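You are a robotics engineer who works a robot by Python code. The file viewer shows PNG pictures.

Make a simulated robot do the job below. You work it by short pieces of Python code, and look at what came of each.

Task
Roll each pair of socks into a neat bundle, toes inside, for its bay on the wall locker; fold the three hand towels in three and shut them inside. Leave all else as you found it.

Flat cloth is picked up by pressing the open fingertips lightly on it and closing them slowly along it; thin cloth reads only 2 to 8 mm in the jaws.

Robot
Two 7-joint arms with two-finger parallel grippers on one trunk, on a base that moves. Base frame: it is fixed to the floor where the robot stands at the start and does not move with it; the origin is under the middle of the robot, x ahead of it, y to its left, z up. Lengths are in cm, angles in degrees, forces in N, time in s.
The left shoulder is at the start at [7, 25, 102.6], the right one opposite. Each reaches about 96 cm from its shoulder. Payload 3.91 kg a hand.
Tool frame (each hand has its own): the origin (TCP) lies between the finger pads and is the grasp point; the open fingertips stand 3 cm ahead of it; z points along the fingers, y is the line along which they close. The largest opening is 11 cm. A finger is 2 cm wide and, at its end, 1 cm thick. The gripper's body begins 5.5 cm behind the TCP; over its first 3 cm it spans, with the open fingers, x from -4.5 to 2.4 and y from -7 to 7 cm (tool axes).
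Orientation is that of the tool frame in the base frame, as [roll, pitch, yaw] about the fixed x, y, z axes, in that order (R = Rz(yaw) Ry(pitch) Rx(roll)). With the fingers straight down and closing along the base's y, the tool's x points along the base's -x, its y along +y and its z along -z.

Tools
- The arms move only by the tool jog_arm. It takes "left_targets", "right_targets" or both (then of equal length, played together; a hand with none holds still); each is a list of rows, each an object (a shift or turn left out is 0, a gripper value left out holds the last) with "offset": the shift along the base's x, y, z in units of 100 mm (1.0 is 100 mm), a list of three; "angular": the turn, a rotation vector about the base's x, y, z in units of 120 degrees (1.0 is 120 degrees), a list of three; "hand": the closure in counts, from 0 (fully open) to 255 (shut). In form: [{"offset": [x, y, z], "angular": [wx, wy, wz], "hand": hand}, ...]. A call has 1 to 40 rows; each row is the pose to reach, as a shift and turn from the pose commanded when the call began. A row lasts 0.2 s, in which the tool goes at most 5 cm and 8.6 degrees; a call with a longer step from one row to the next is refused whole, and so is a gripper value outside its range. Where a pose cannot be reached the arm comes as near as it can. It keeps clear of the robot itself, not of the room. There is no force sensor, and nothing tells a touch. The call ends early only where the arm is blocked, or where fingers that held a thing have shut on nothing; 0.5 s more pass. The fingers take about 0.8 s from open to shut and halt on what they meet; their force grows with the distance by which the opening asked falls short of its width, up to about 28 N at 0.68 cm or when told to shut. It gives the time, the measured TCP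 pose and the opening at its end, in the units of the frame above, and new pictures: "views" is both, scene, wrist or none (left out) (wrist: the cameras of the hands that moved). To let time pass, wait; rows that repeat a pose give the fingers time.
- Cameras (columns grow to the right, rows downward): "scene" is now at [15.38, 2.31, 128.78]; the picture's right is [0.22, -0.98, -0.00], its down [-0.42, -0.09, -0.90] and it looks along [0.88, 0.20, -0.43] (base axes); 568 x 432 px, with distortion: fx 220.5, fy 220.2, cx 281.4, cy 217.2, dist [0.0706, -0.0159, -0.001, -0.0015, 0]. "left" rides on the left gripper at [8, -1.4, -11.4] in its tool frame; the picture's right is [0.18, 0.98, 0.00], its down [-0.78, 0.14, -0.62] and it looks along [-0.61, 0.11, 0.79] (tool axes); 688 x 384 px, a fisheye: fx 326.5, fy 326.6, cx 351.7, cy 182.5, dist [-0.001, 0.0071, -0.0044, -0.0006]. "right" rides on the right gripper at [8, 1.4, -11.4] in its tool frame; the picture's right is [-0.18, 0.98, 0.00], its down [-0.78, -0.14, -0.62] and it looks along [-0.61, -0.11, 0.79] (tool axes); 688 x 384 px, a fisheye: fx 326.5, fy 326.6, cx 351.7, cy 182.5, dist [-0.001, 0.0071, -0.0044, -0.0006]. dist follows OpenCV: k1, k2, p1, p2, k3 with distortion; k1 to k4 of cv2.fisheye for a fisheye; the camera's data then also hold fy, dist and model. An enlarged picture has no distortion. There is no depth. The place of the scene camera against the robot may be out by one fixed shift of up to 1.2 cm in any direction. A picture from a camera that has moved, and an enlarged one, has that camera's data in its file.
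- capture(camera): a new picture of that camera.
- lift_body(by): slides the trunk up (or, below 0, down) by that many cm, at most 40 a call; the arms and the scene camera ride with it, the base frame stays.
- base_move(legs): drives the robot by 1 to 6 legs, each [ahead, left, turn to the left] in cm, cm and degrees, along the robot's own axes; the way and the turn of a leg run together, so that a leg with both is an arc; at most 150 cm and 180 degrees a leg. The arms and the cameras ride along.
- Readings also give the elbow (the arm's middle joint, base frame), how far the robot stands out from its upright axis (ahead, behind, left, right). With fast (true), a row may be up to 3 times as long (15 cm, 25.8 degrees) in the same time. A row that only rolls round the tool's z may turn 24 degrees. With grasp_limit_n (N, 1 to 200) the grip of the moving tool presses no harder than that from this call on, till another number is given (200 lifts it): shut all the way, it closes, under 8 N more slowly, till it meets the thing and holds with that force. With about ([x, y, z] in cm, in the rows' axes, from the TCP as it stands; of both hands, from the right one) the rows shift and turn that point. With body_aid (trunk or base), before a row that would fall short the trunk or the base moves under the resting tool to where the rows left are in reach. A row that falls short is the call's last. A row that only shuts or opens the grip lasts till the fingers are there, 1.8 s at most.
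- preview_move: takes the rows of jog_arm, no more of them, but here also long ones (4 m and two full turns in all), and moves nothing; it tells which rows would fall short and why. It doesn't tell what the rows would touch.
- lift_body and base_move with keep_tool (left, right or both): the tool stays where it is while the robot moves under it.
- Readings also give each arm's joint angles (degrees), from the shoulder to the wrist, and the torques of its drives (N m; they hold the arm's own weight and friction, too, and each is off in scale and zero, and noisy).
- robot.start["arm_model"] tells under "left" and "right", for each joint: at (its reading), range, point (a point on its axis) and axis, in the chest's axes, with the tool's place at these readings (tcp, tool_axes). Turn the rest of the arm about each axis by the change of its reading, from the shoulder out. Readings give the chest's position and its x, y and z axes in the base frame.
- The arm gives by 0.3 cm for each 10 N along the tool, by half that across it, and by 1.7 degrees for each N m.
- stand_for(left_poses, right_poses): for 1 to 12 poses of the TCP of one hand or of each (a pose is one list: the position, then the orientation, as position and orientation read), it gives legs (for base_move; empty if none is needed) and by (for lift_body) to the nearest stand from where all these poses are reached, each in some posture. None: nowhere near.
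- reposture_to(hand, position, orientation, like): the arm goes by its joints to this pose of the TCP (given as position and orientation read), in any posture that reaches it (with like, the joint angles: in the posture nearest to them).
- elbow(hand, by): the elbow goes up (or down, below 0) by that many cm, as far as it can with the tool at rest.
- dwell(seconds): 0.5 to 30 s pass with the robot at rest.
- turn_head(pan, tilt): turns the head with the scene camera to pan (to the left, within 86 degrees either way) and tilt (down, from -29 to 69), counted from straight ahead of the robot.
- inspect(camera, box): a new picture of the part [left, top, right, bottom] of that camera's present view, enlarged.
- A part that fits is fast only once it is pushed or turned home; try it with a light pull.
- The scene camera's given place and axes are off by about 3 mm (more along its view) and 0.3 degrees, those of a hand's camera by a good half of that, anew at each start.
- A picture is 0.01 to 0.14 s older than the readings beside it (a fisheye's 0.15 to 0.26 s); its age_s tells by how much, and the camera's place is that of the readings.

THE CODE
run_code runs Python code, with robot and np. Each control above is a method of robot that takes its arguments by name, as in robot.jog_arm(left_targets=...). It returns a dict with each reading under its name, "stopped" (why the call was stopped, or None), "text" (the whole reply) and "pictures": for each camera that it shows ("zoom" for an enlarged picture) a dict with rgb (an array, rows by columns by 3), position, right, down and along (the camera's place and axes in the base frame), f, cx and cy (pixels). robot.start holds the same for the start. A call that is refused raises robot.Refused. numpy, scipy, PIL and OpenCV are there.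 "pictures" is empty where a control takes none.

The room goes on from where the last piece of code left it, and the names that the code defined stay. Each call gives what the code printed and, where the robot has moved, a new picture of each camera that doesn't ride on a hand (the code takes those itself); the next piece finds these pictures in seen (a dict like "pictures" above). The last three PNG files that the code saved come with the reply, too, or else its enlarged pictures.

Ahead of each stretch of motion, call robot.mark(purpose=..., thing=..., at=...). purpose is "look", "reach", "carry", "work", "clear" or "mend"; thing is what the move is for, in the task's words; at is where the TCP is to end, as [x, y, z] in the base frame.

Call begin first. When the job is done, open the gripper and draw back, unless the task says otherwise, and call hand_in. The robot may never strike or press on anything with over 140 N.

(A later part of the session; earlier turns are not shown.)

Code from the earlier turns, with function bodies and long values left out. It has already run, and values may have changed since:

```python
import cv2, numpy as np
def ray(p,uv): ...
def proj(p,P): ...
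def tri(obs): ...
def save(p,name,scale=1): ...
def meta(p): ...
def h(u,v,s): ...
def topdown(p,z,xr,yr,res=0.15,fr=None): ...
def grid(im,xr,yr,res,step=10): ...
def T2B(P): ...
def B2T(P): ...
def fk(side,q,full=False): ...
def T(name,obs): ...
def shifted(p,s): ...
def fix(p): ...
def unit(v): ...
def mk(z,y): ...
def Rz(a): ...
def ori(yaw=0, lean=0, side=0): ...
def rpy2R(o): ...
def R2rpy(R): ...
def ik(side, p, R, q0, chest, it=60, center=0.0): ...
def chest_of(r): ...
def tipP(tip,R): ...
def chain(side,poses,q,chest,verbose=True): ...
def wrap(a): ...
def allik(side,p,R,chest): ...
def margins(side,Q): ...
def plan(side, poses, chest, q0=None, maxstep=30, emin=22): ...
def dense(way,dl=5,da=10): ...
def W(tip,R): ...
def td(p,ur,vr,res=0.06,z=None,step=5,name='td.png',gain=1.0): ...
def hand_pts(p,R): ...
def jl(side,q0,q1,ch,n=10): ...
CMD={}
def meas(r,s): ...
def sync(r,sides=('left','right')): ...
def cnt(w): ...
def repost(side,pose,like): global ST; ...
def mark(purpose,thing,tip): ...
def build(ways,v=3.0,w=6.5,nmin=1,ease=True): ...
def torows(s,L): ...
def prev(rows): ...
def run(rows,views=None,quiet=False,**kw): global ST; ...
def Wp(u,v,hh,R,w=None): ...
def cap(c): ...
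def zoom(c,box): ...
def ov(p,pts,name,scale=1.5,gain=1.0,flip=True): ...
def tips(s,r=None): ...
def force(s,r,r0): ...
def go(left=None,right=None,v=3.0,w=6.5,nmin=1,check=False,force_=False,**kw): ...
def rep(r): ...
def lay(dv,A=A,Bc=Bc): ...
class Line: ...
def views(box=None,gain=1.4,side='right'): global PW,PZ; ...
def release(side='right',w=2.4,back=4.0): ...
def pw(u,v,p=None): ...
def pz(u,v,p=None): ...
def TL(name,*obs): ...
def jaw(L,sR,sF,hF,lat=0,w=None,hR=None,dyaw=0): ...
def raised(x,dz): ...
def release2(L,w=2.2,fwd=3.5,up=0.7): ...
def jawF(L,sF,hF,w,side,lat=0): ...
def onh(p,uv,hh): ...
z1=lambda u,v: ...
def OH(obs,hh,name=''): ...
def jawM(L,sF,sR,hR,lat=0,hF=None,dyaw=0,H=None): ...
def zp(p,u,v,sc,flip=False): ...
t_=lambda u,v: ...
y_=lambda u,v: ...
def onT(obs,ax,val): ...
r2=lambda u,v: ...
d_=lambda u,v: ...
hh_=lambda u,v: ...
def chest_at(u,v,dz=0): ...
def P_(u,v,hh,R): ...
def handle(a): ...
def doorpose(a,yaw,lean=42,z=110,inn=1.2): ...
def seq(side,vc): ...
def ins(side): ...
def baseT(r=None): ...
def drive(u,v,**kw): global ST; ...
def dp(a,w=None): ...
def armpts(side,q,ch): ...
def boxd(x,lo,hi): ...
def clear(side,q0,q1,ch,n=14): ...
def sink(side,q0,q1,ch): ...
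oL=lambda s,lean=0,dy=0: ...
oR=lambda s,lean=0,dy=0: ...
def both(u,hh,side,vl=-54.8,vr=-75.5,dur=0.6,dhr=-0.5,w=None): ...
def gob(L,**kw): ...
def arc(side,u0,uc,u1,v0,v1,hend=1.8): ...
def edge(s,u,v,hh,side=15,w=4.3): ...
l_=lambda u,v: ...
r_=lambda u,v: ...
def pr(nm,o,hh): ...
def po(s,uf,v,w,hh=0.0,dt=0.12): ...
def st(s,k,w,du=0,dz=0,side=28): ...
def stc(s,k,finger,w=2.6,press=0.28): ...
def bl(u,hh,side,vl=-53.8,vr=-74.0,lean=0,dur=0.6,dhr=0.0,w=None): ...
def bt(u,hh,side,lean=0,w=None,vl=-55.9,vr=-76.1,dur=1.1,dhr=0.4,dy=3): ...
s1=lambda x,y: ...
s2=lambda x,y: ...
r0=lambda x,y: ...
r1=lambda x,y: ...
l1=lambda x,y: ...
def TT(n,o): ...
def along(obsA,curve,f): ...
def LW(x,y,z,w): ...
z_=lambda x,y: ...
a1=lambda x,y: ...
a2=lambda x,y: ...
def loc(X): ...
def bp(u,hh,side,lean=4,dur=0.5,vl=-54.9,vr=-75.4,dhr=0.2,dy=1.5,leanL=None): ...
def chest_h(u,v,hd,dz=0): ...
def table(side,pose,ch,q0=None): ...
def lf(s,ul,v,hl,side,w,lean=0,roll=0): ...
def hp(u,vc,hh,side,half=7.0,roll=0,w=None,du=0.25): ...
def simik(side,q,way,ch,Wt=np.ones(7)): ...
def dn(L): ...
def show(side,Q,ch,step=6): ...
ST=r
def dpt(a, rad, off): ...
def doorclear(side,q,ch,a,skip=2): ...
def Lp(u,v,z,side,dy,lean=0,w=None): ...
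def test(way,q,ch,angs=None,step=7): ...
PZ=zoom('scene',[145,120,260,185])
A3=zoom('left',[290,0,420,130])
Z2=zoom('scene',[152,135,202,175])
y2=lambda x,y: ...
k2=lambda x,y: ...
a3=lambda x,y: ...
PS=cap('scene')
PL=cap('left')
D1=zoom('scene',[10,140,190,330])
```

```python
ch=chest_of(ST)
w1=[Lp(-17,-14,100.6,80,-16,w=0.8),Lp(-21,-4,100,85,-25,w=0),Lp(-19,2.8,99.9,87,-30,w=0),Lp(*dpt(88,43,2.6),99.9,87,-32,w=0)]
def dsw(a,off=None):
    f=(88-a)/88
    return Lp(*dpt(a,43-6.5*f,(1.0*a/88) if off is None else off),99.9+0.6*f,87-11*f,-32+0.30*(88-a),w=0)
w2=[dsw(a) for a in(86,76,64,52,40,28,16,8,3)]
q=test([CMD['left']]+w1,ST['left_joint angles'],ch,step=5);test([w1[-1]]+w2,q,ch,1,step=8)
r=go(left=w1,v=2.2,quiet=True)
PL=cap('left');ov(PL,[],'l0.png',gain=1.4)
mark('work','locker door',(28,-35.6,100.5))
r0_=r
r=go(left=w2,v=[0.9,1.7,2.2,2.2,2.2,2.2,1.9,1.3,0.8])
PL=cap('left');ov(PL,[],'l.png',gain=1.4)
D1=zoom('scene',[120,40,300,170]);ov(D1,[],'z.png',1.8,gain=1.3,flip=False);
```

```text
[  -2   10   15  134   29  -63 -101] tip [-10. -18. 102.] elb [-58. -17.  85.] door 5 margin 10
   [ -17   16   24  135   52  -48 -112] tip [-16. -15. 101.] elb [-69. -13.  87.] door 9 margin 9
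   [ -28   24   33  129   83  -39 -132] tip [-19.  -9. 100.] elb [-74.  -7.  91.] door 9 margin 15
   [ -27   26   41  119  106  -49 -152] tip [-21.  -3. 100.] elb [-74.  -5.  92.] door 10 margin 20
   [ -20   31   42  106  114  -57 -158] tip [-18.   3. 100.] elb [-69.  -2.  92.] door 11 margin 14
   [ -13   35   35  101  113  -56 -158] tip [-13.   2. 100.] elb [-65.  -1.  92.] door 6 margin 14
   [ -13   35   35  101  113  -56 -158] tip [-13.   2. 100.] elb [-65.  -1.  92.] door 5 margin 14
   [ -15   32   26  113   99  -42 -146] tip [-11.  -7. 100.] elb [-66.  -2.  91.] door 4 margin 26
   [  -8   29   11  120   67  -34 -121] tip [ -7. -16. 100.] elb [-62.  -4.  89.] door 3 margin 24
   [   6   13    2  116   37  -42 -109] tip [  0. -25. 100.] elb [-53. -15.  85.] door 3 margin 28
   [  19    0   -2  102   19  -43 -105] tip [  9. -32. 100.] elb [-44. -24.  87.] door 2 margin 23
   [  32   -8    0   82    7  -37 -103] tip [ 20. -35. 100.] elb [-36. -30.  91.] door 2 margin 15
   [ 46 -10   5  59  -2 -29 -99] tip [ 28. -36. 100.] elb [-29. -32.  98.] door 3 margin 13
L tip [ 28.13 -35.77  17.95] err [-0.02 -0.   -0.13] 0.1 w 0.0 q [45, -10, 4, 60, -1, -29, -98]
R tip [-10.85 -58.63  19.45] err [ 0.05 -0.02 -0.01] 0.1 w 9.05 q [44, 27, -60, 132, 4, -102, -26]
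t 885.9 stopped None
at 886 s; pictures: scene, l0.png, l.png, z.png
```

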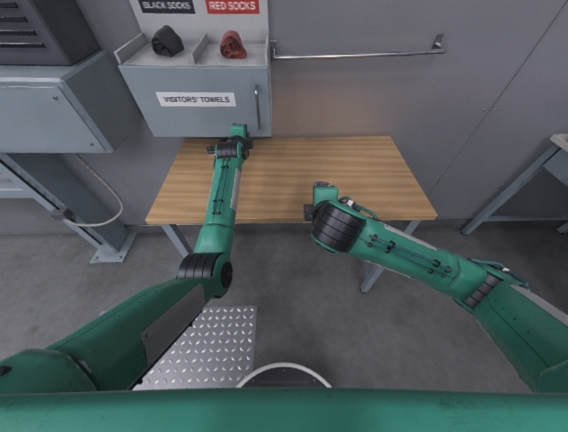

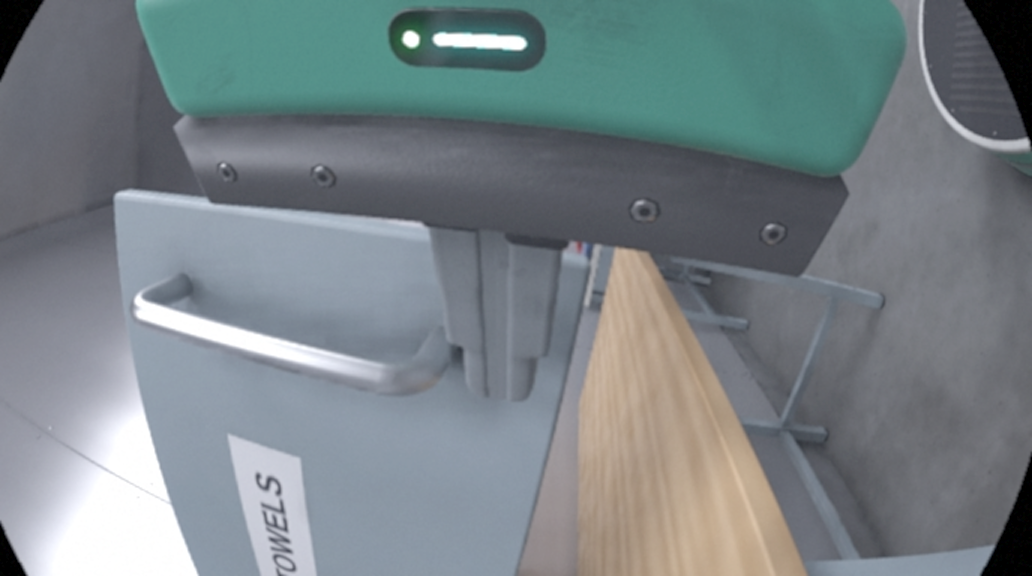

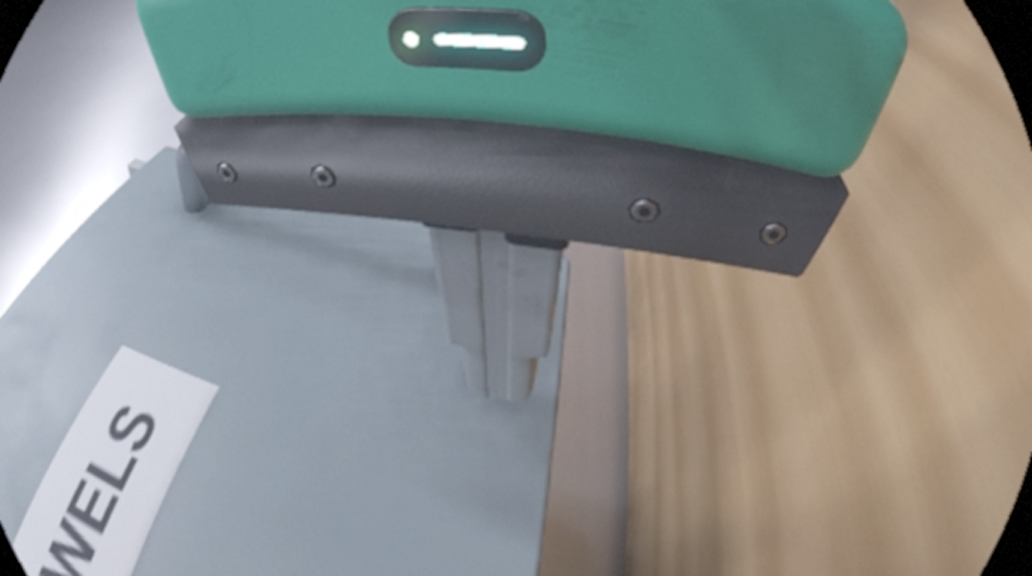

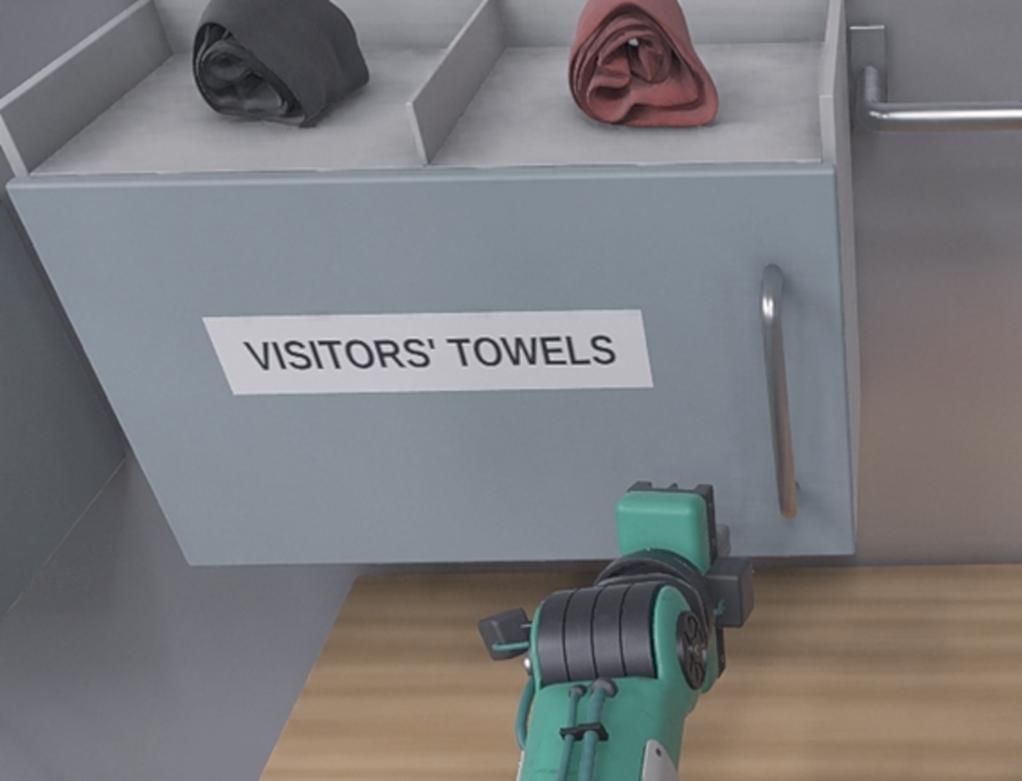

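```python
mark('work','locker door',(30.2,-35.7,100.4))
r0_=ST
r=go(left=[Lp(30.25,-35.7,100.4,76,-6,w=0)],v=0.45)
print('force',force('left',r,r0_))
PL=cap('left');ov(PL,[],'l.png',gain=1.4)
D2=zoom('scene',[235,50,295,145]);ov(D2,[],'z.png',1.8,gain=1.3,flip=False)
D3=zoom('scene',[120,40,300,170]);print('door moved (pixel diff)',np.abs(D3['rgb'][90:280,20:480].astype(int)-D1['rgb'][90:280,20:480]).mean());ov(D3,[],'z2.png',1.8,gain=1.3,flip=False);
```

```text
L tip [ 29.66 -35.76  17.99] err [-0.59 -0.06 -0.01] 0.1 w 0.0 q [49, -10, 4, 54, -3, -27, -97]
R tip [-11.06 -58.57  19.57] err [-0.17  0.04  0.11] 0.0 w 9.05 q [44, 27, -60, 131, 4, -102, -26]
t 887.2 stopped None
force [-15.9    0.33  -0.48]
door moved (pixel diff) 4.694187643020595
at 887 s; pictures: scene, l.png, z.png, z2.png
```

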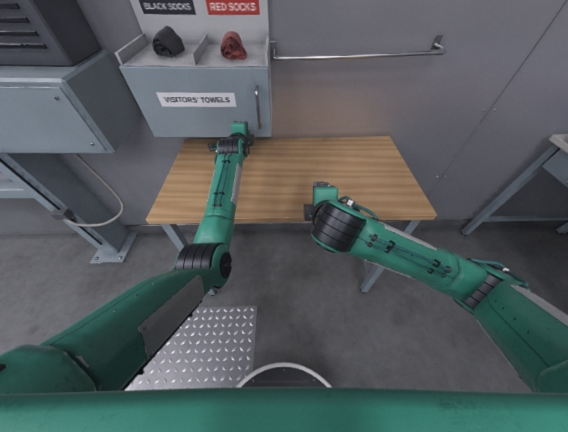

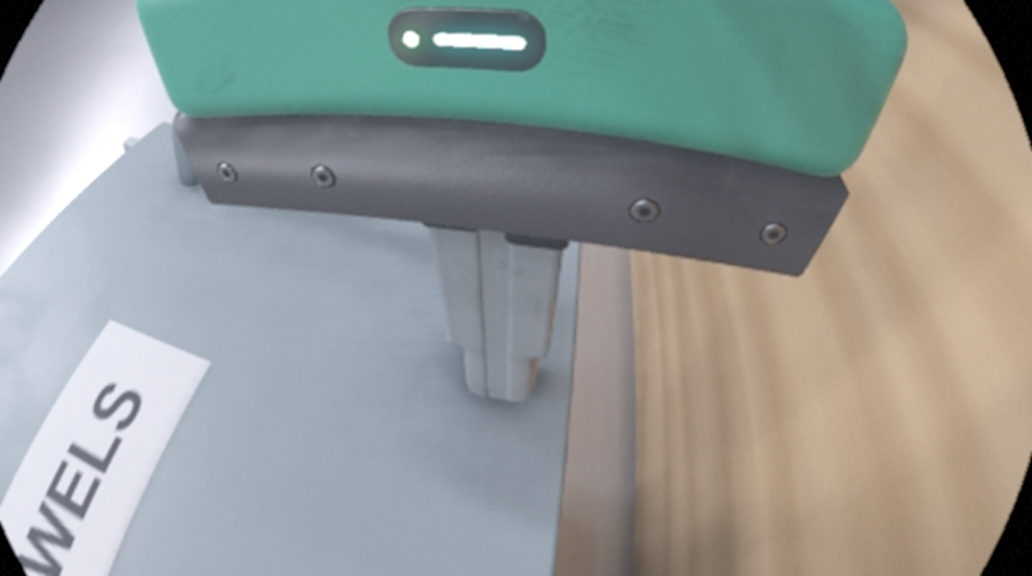

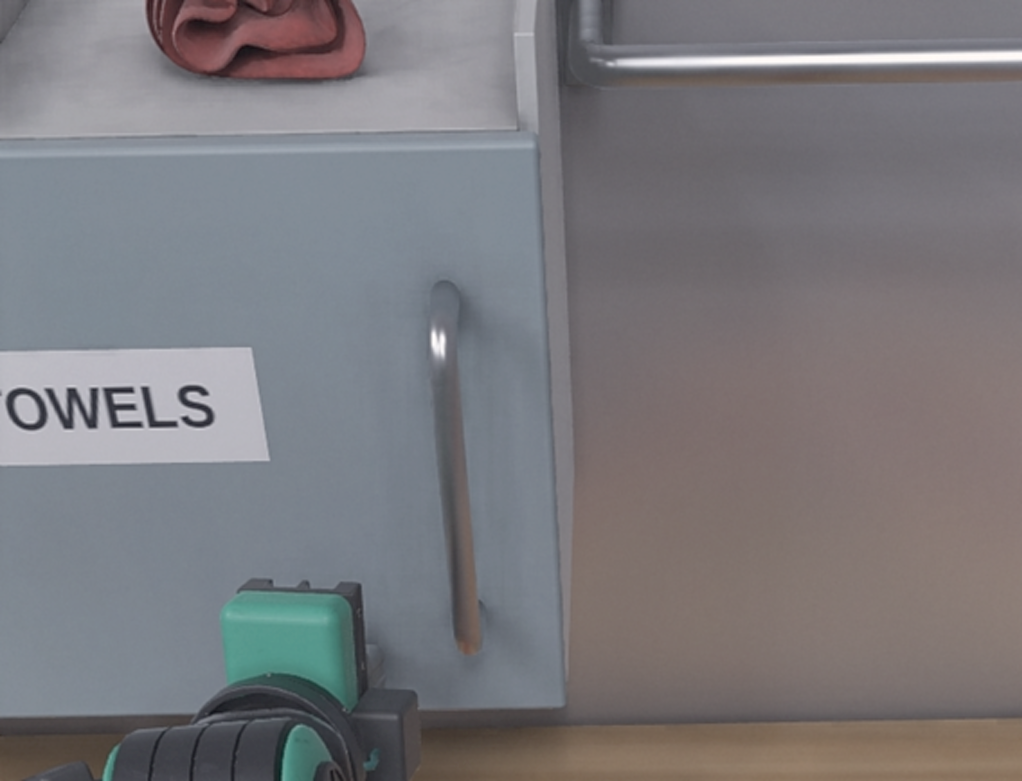

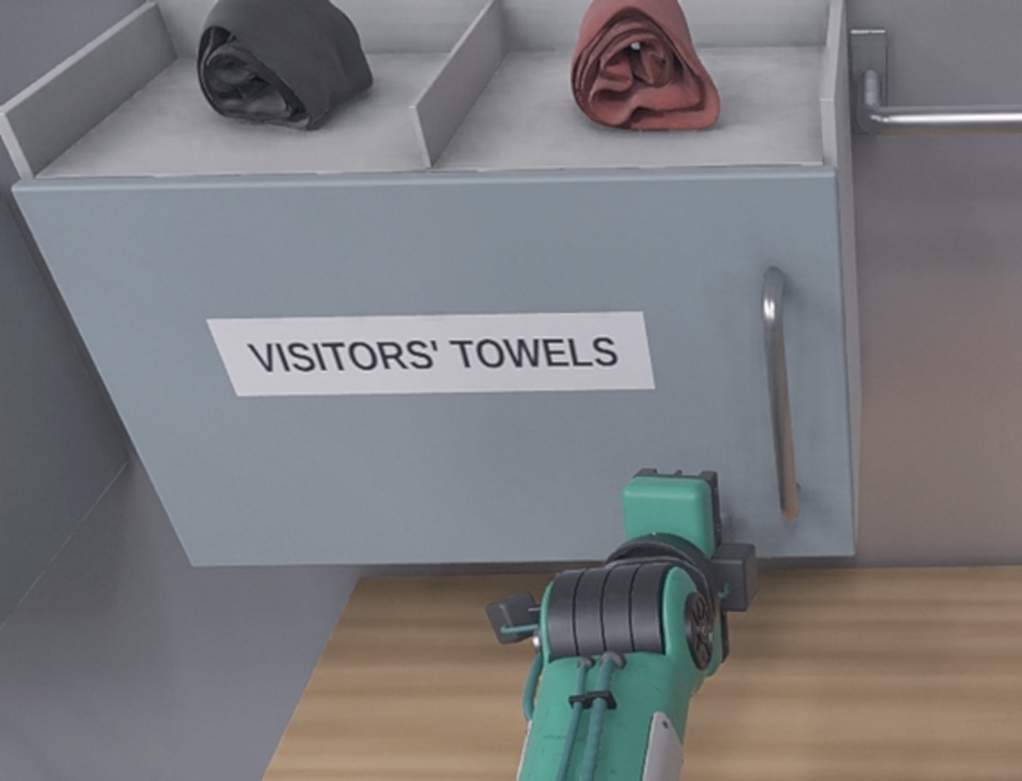

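```python
mark('clear','locker door',(10,-32,102))
r=go(left=[Lp(24,-35.2,100.8,76,-6,w=2),Lp(10,-32,102,76,-6,w=9)],v=[1.6,2.8])
D2=zoom('scene',[110,25,290,150]);ov(D2,[(26.1,-41.5,109),(30.1,-45.2,120.8),(30.1,-45.2,97.5),(30.1,0.7,97.5),(30.1,0.7,120.8)],'z.png',2,gain=1.3,flip=False)
S1=zoom('scene',[145,20,190,62]);ov(S1,[],'s1.png',1.4,gain=1.8,flip=False)
S3=zoom('scene',[212,24,257,66]);ov(S3,[],'s2.png',1.4,gain=1.3,flip=False);
```

```text
L tip [ 10.08 -31.96  19.52] err [ 0.08  0.04 -0.08] 0.2 w 9.02 q [21, -9, 0, 104, 1, -49, -99]
R tip [-10.79 -58.63  19.41] err [ 0.11 -0.02 -0.05] 0.1 w 9.05 q [44, 27, -60, 131, 4, -102, -26]
t 889.7 stopped None
at 890 s; pictures: scene, z.png, s1.png, s2.png
```

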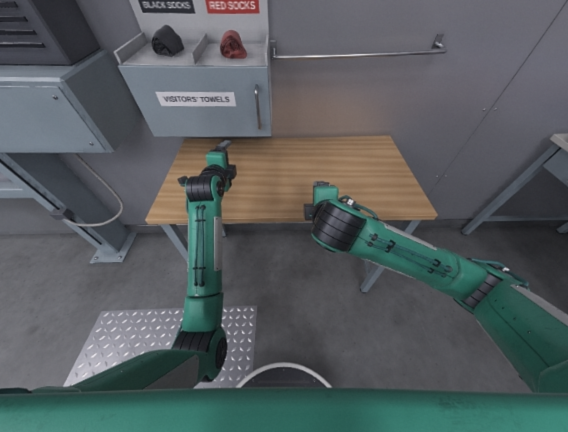

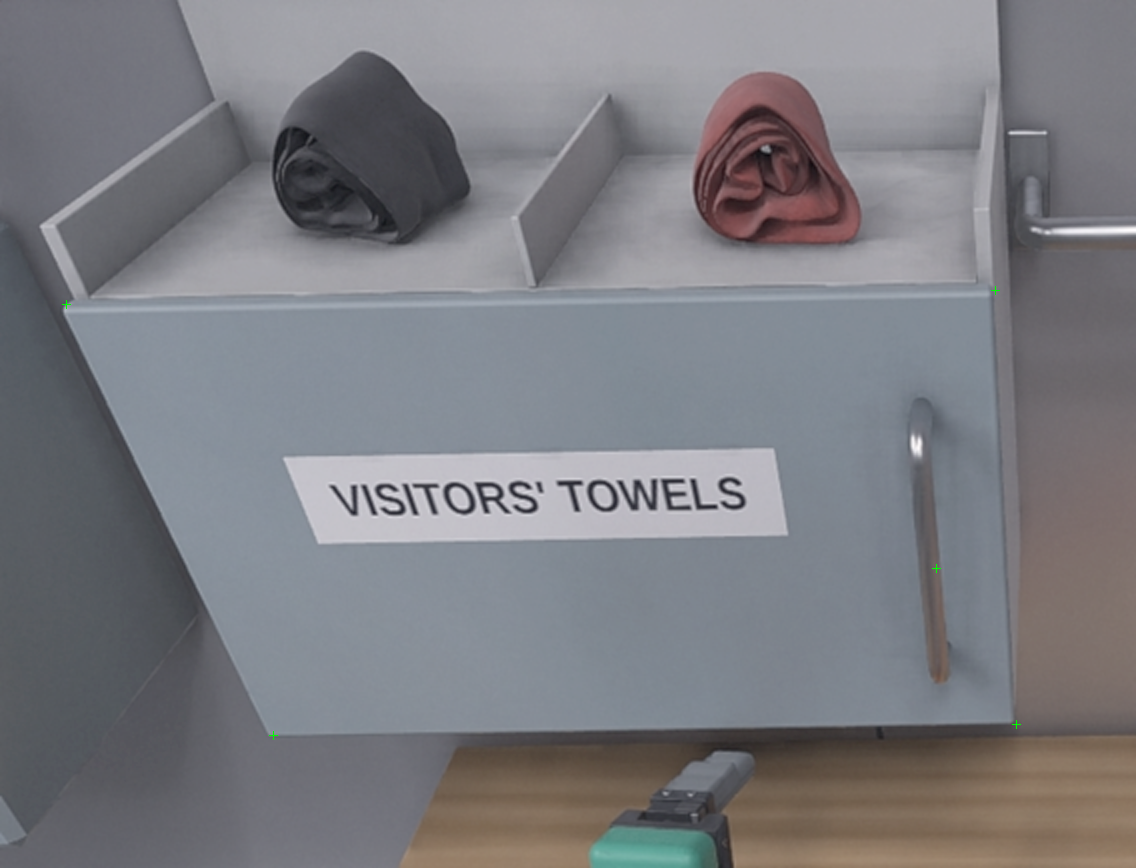

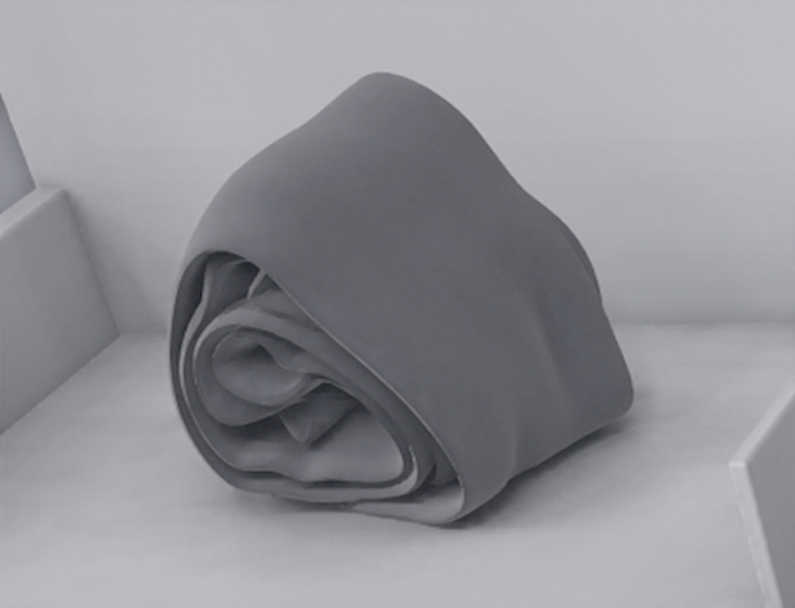

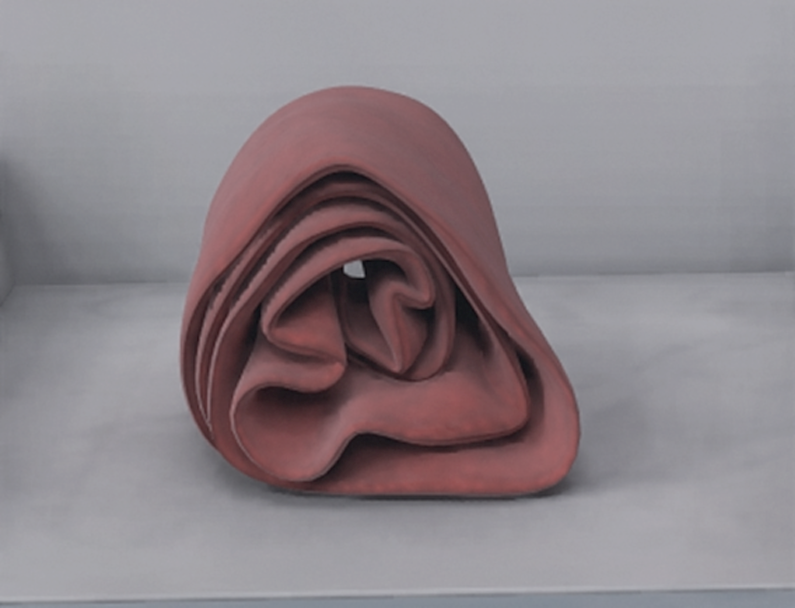

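Request:
hand_in()

```text
Handed in.
```

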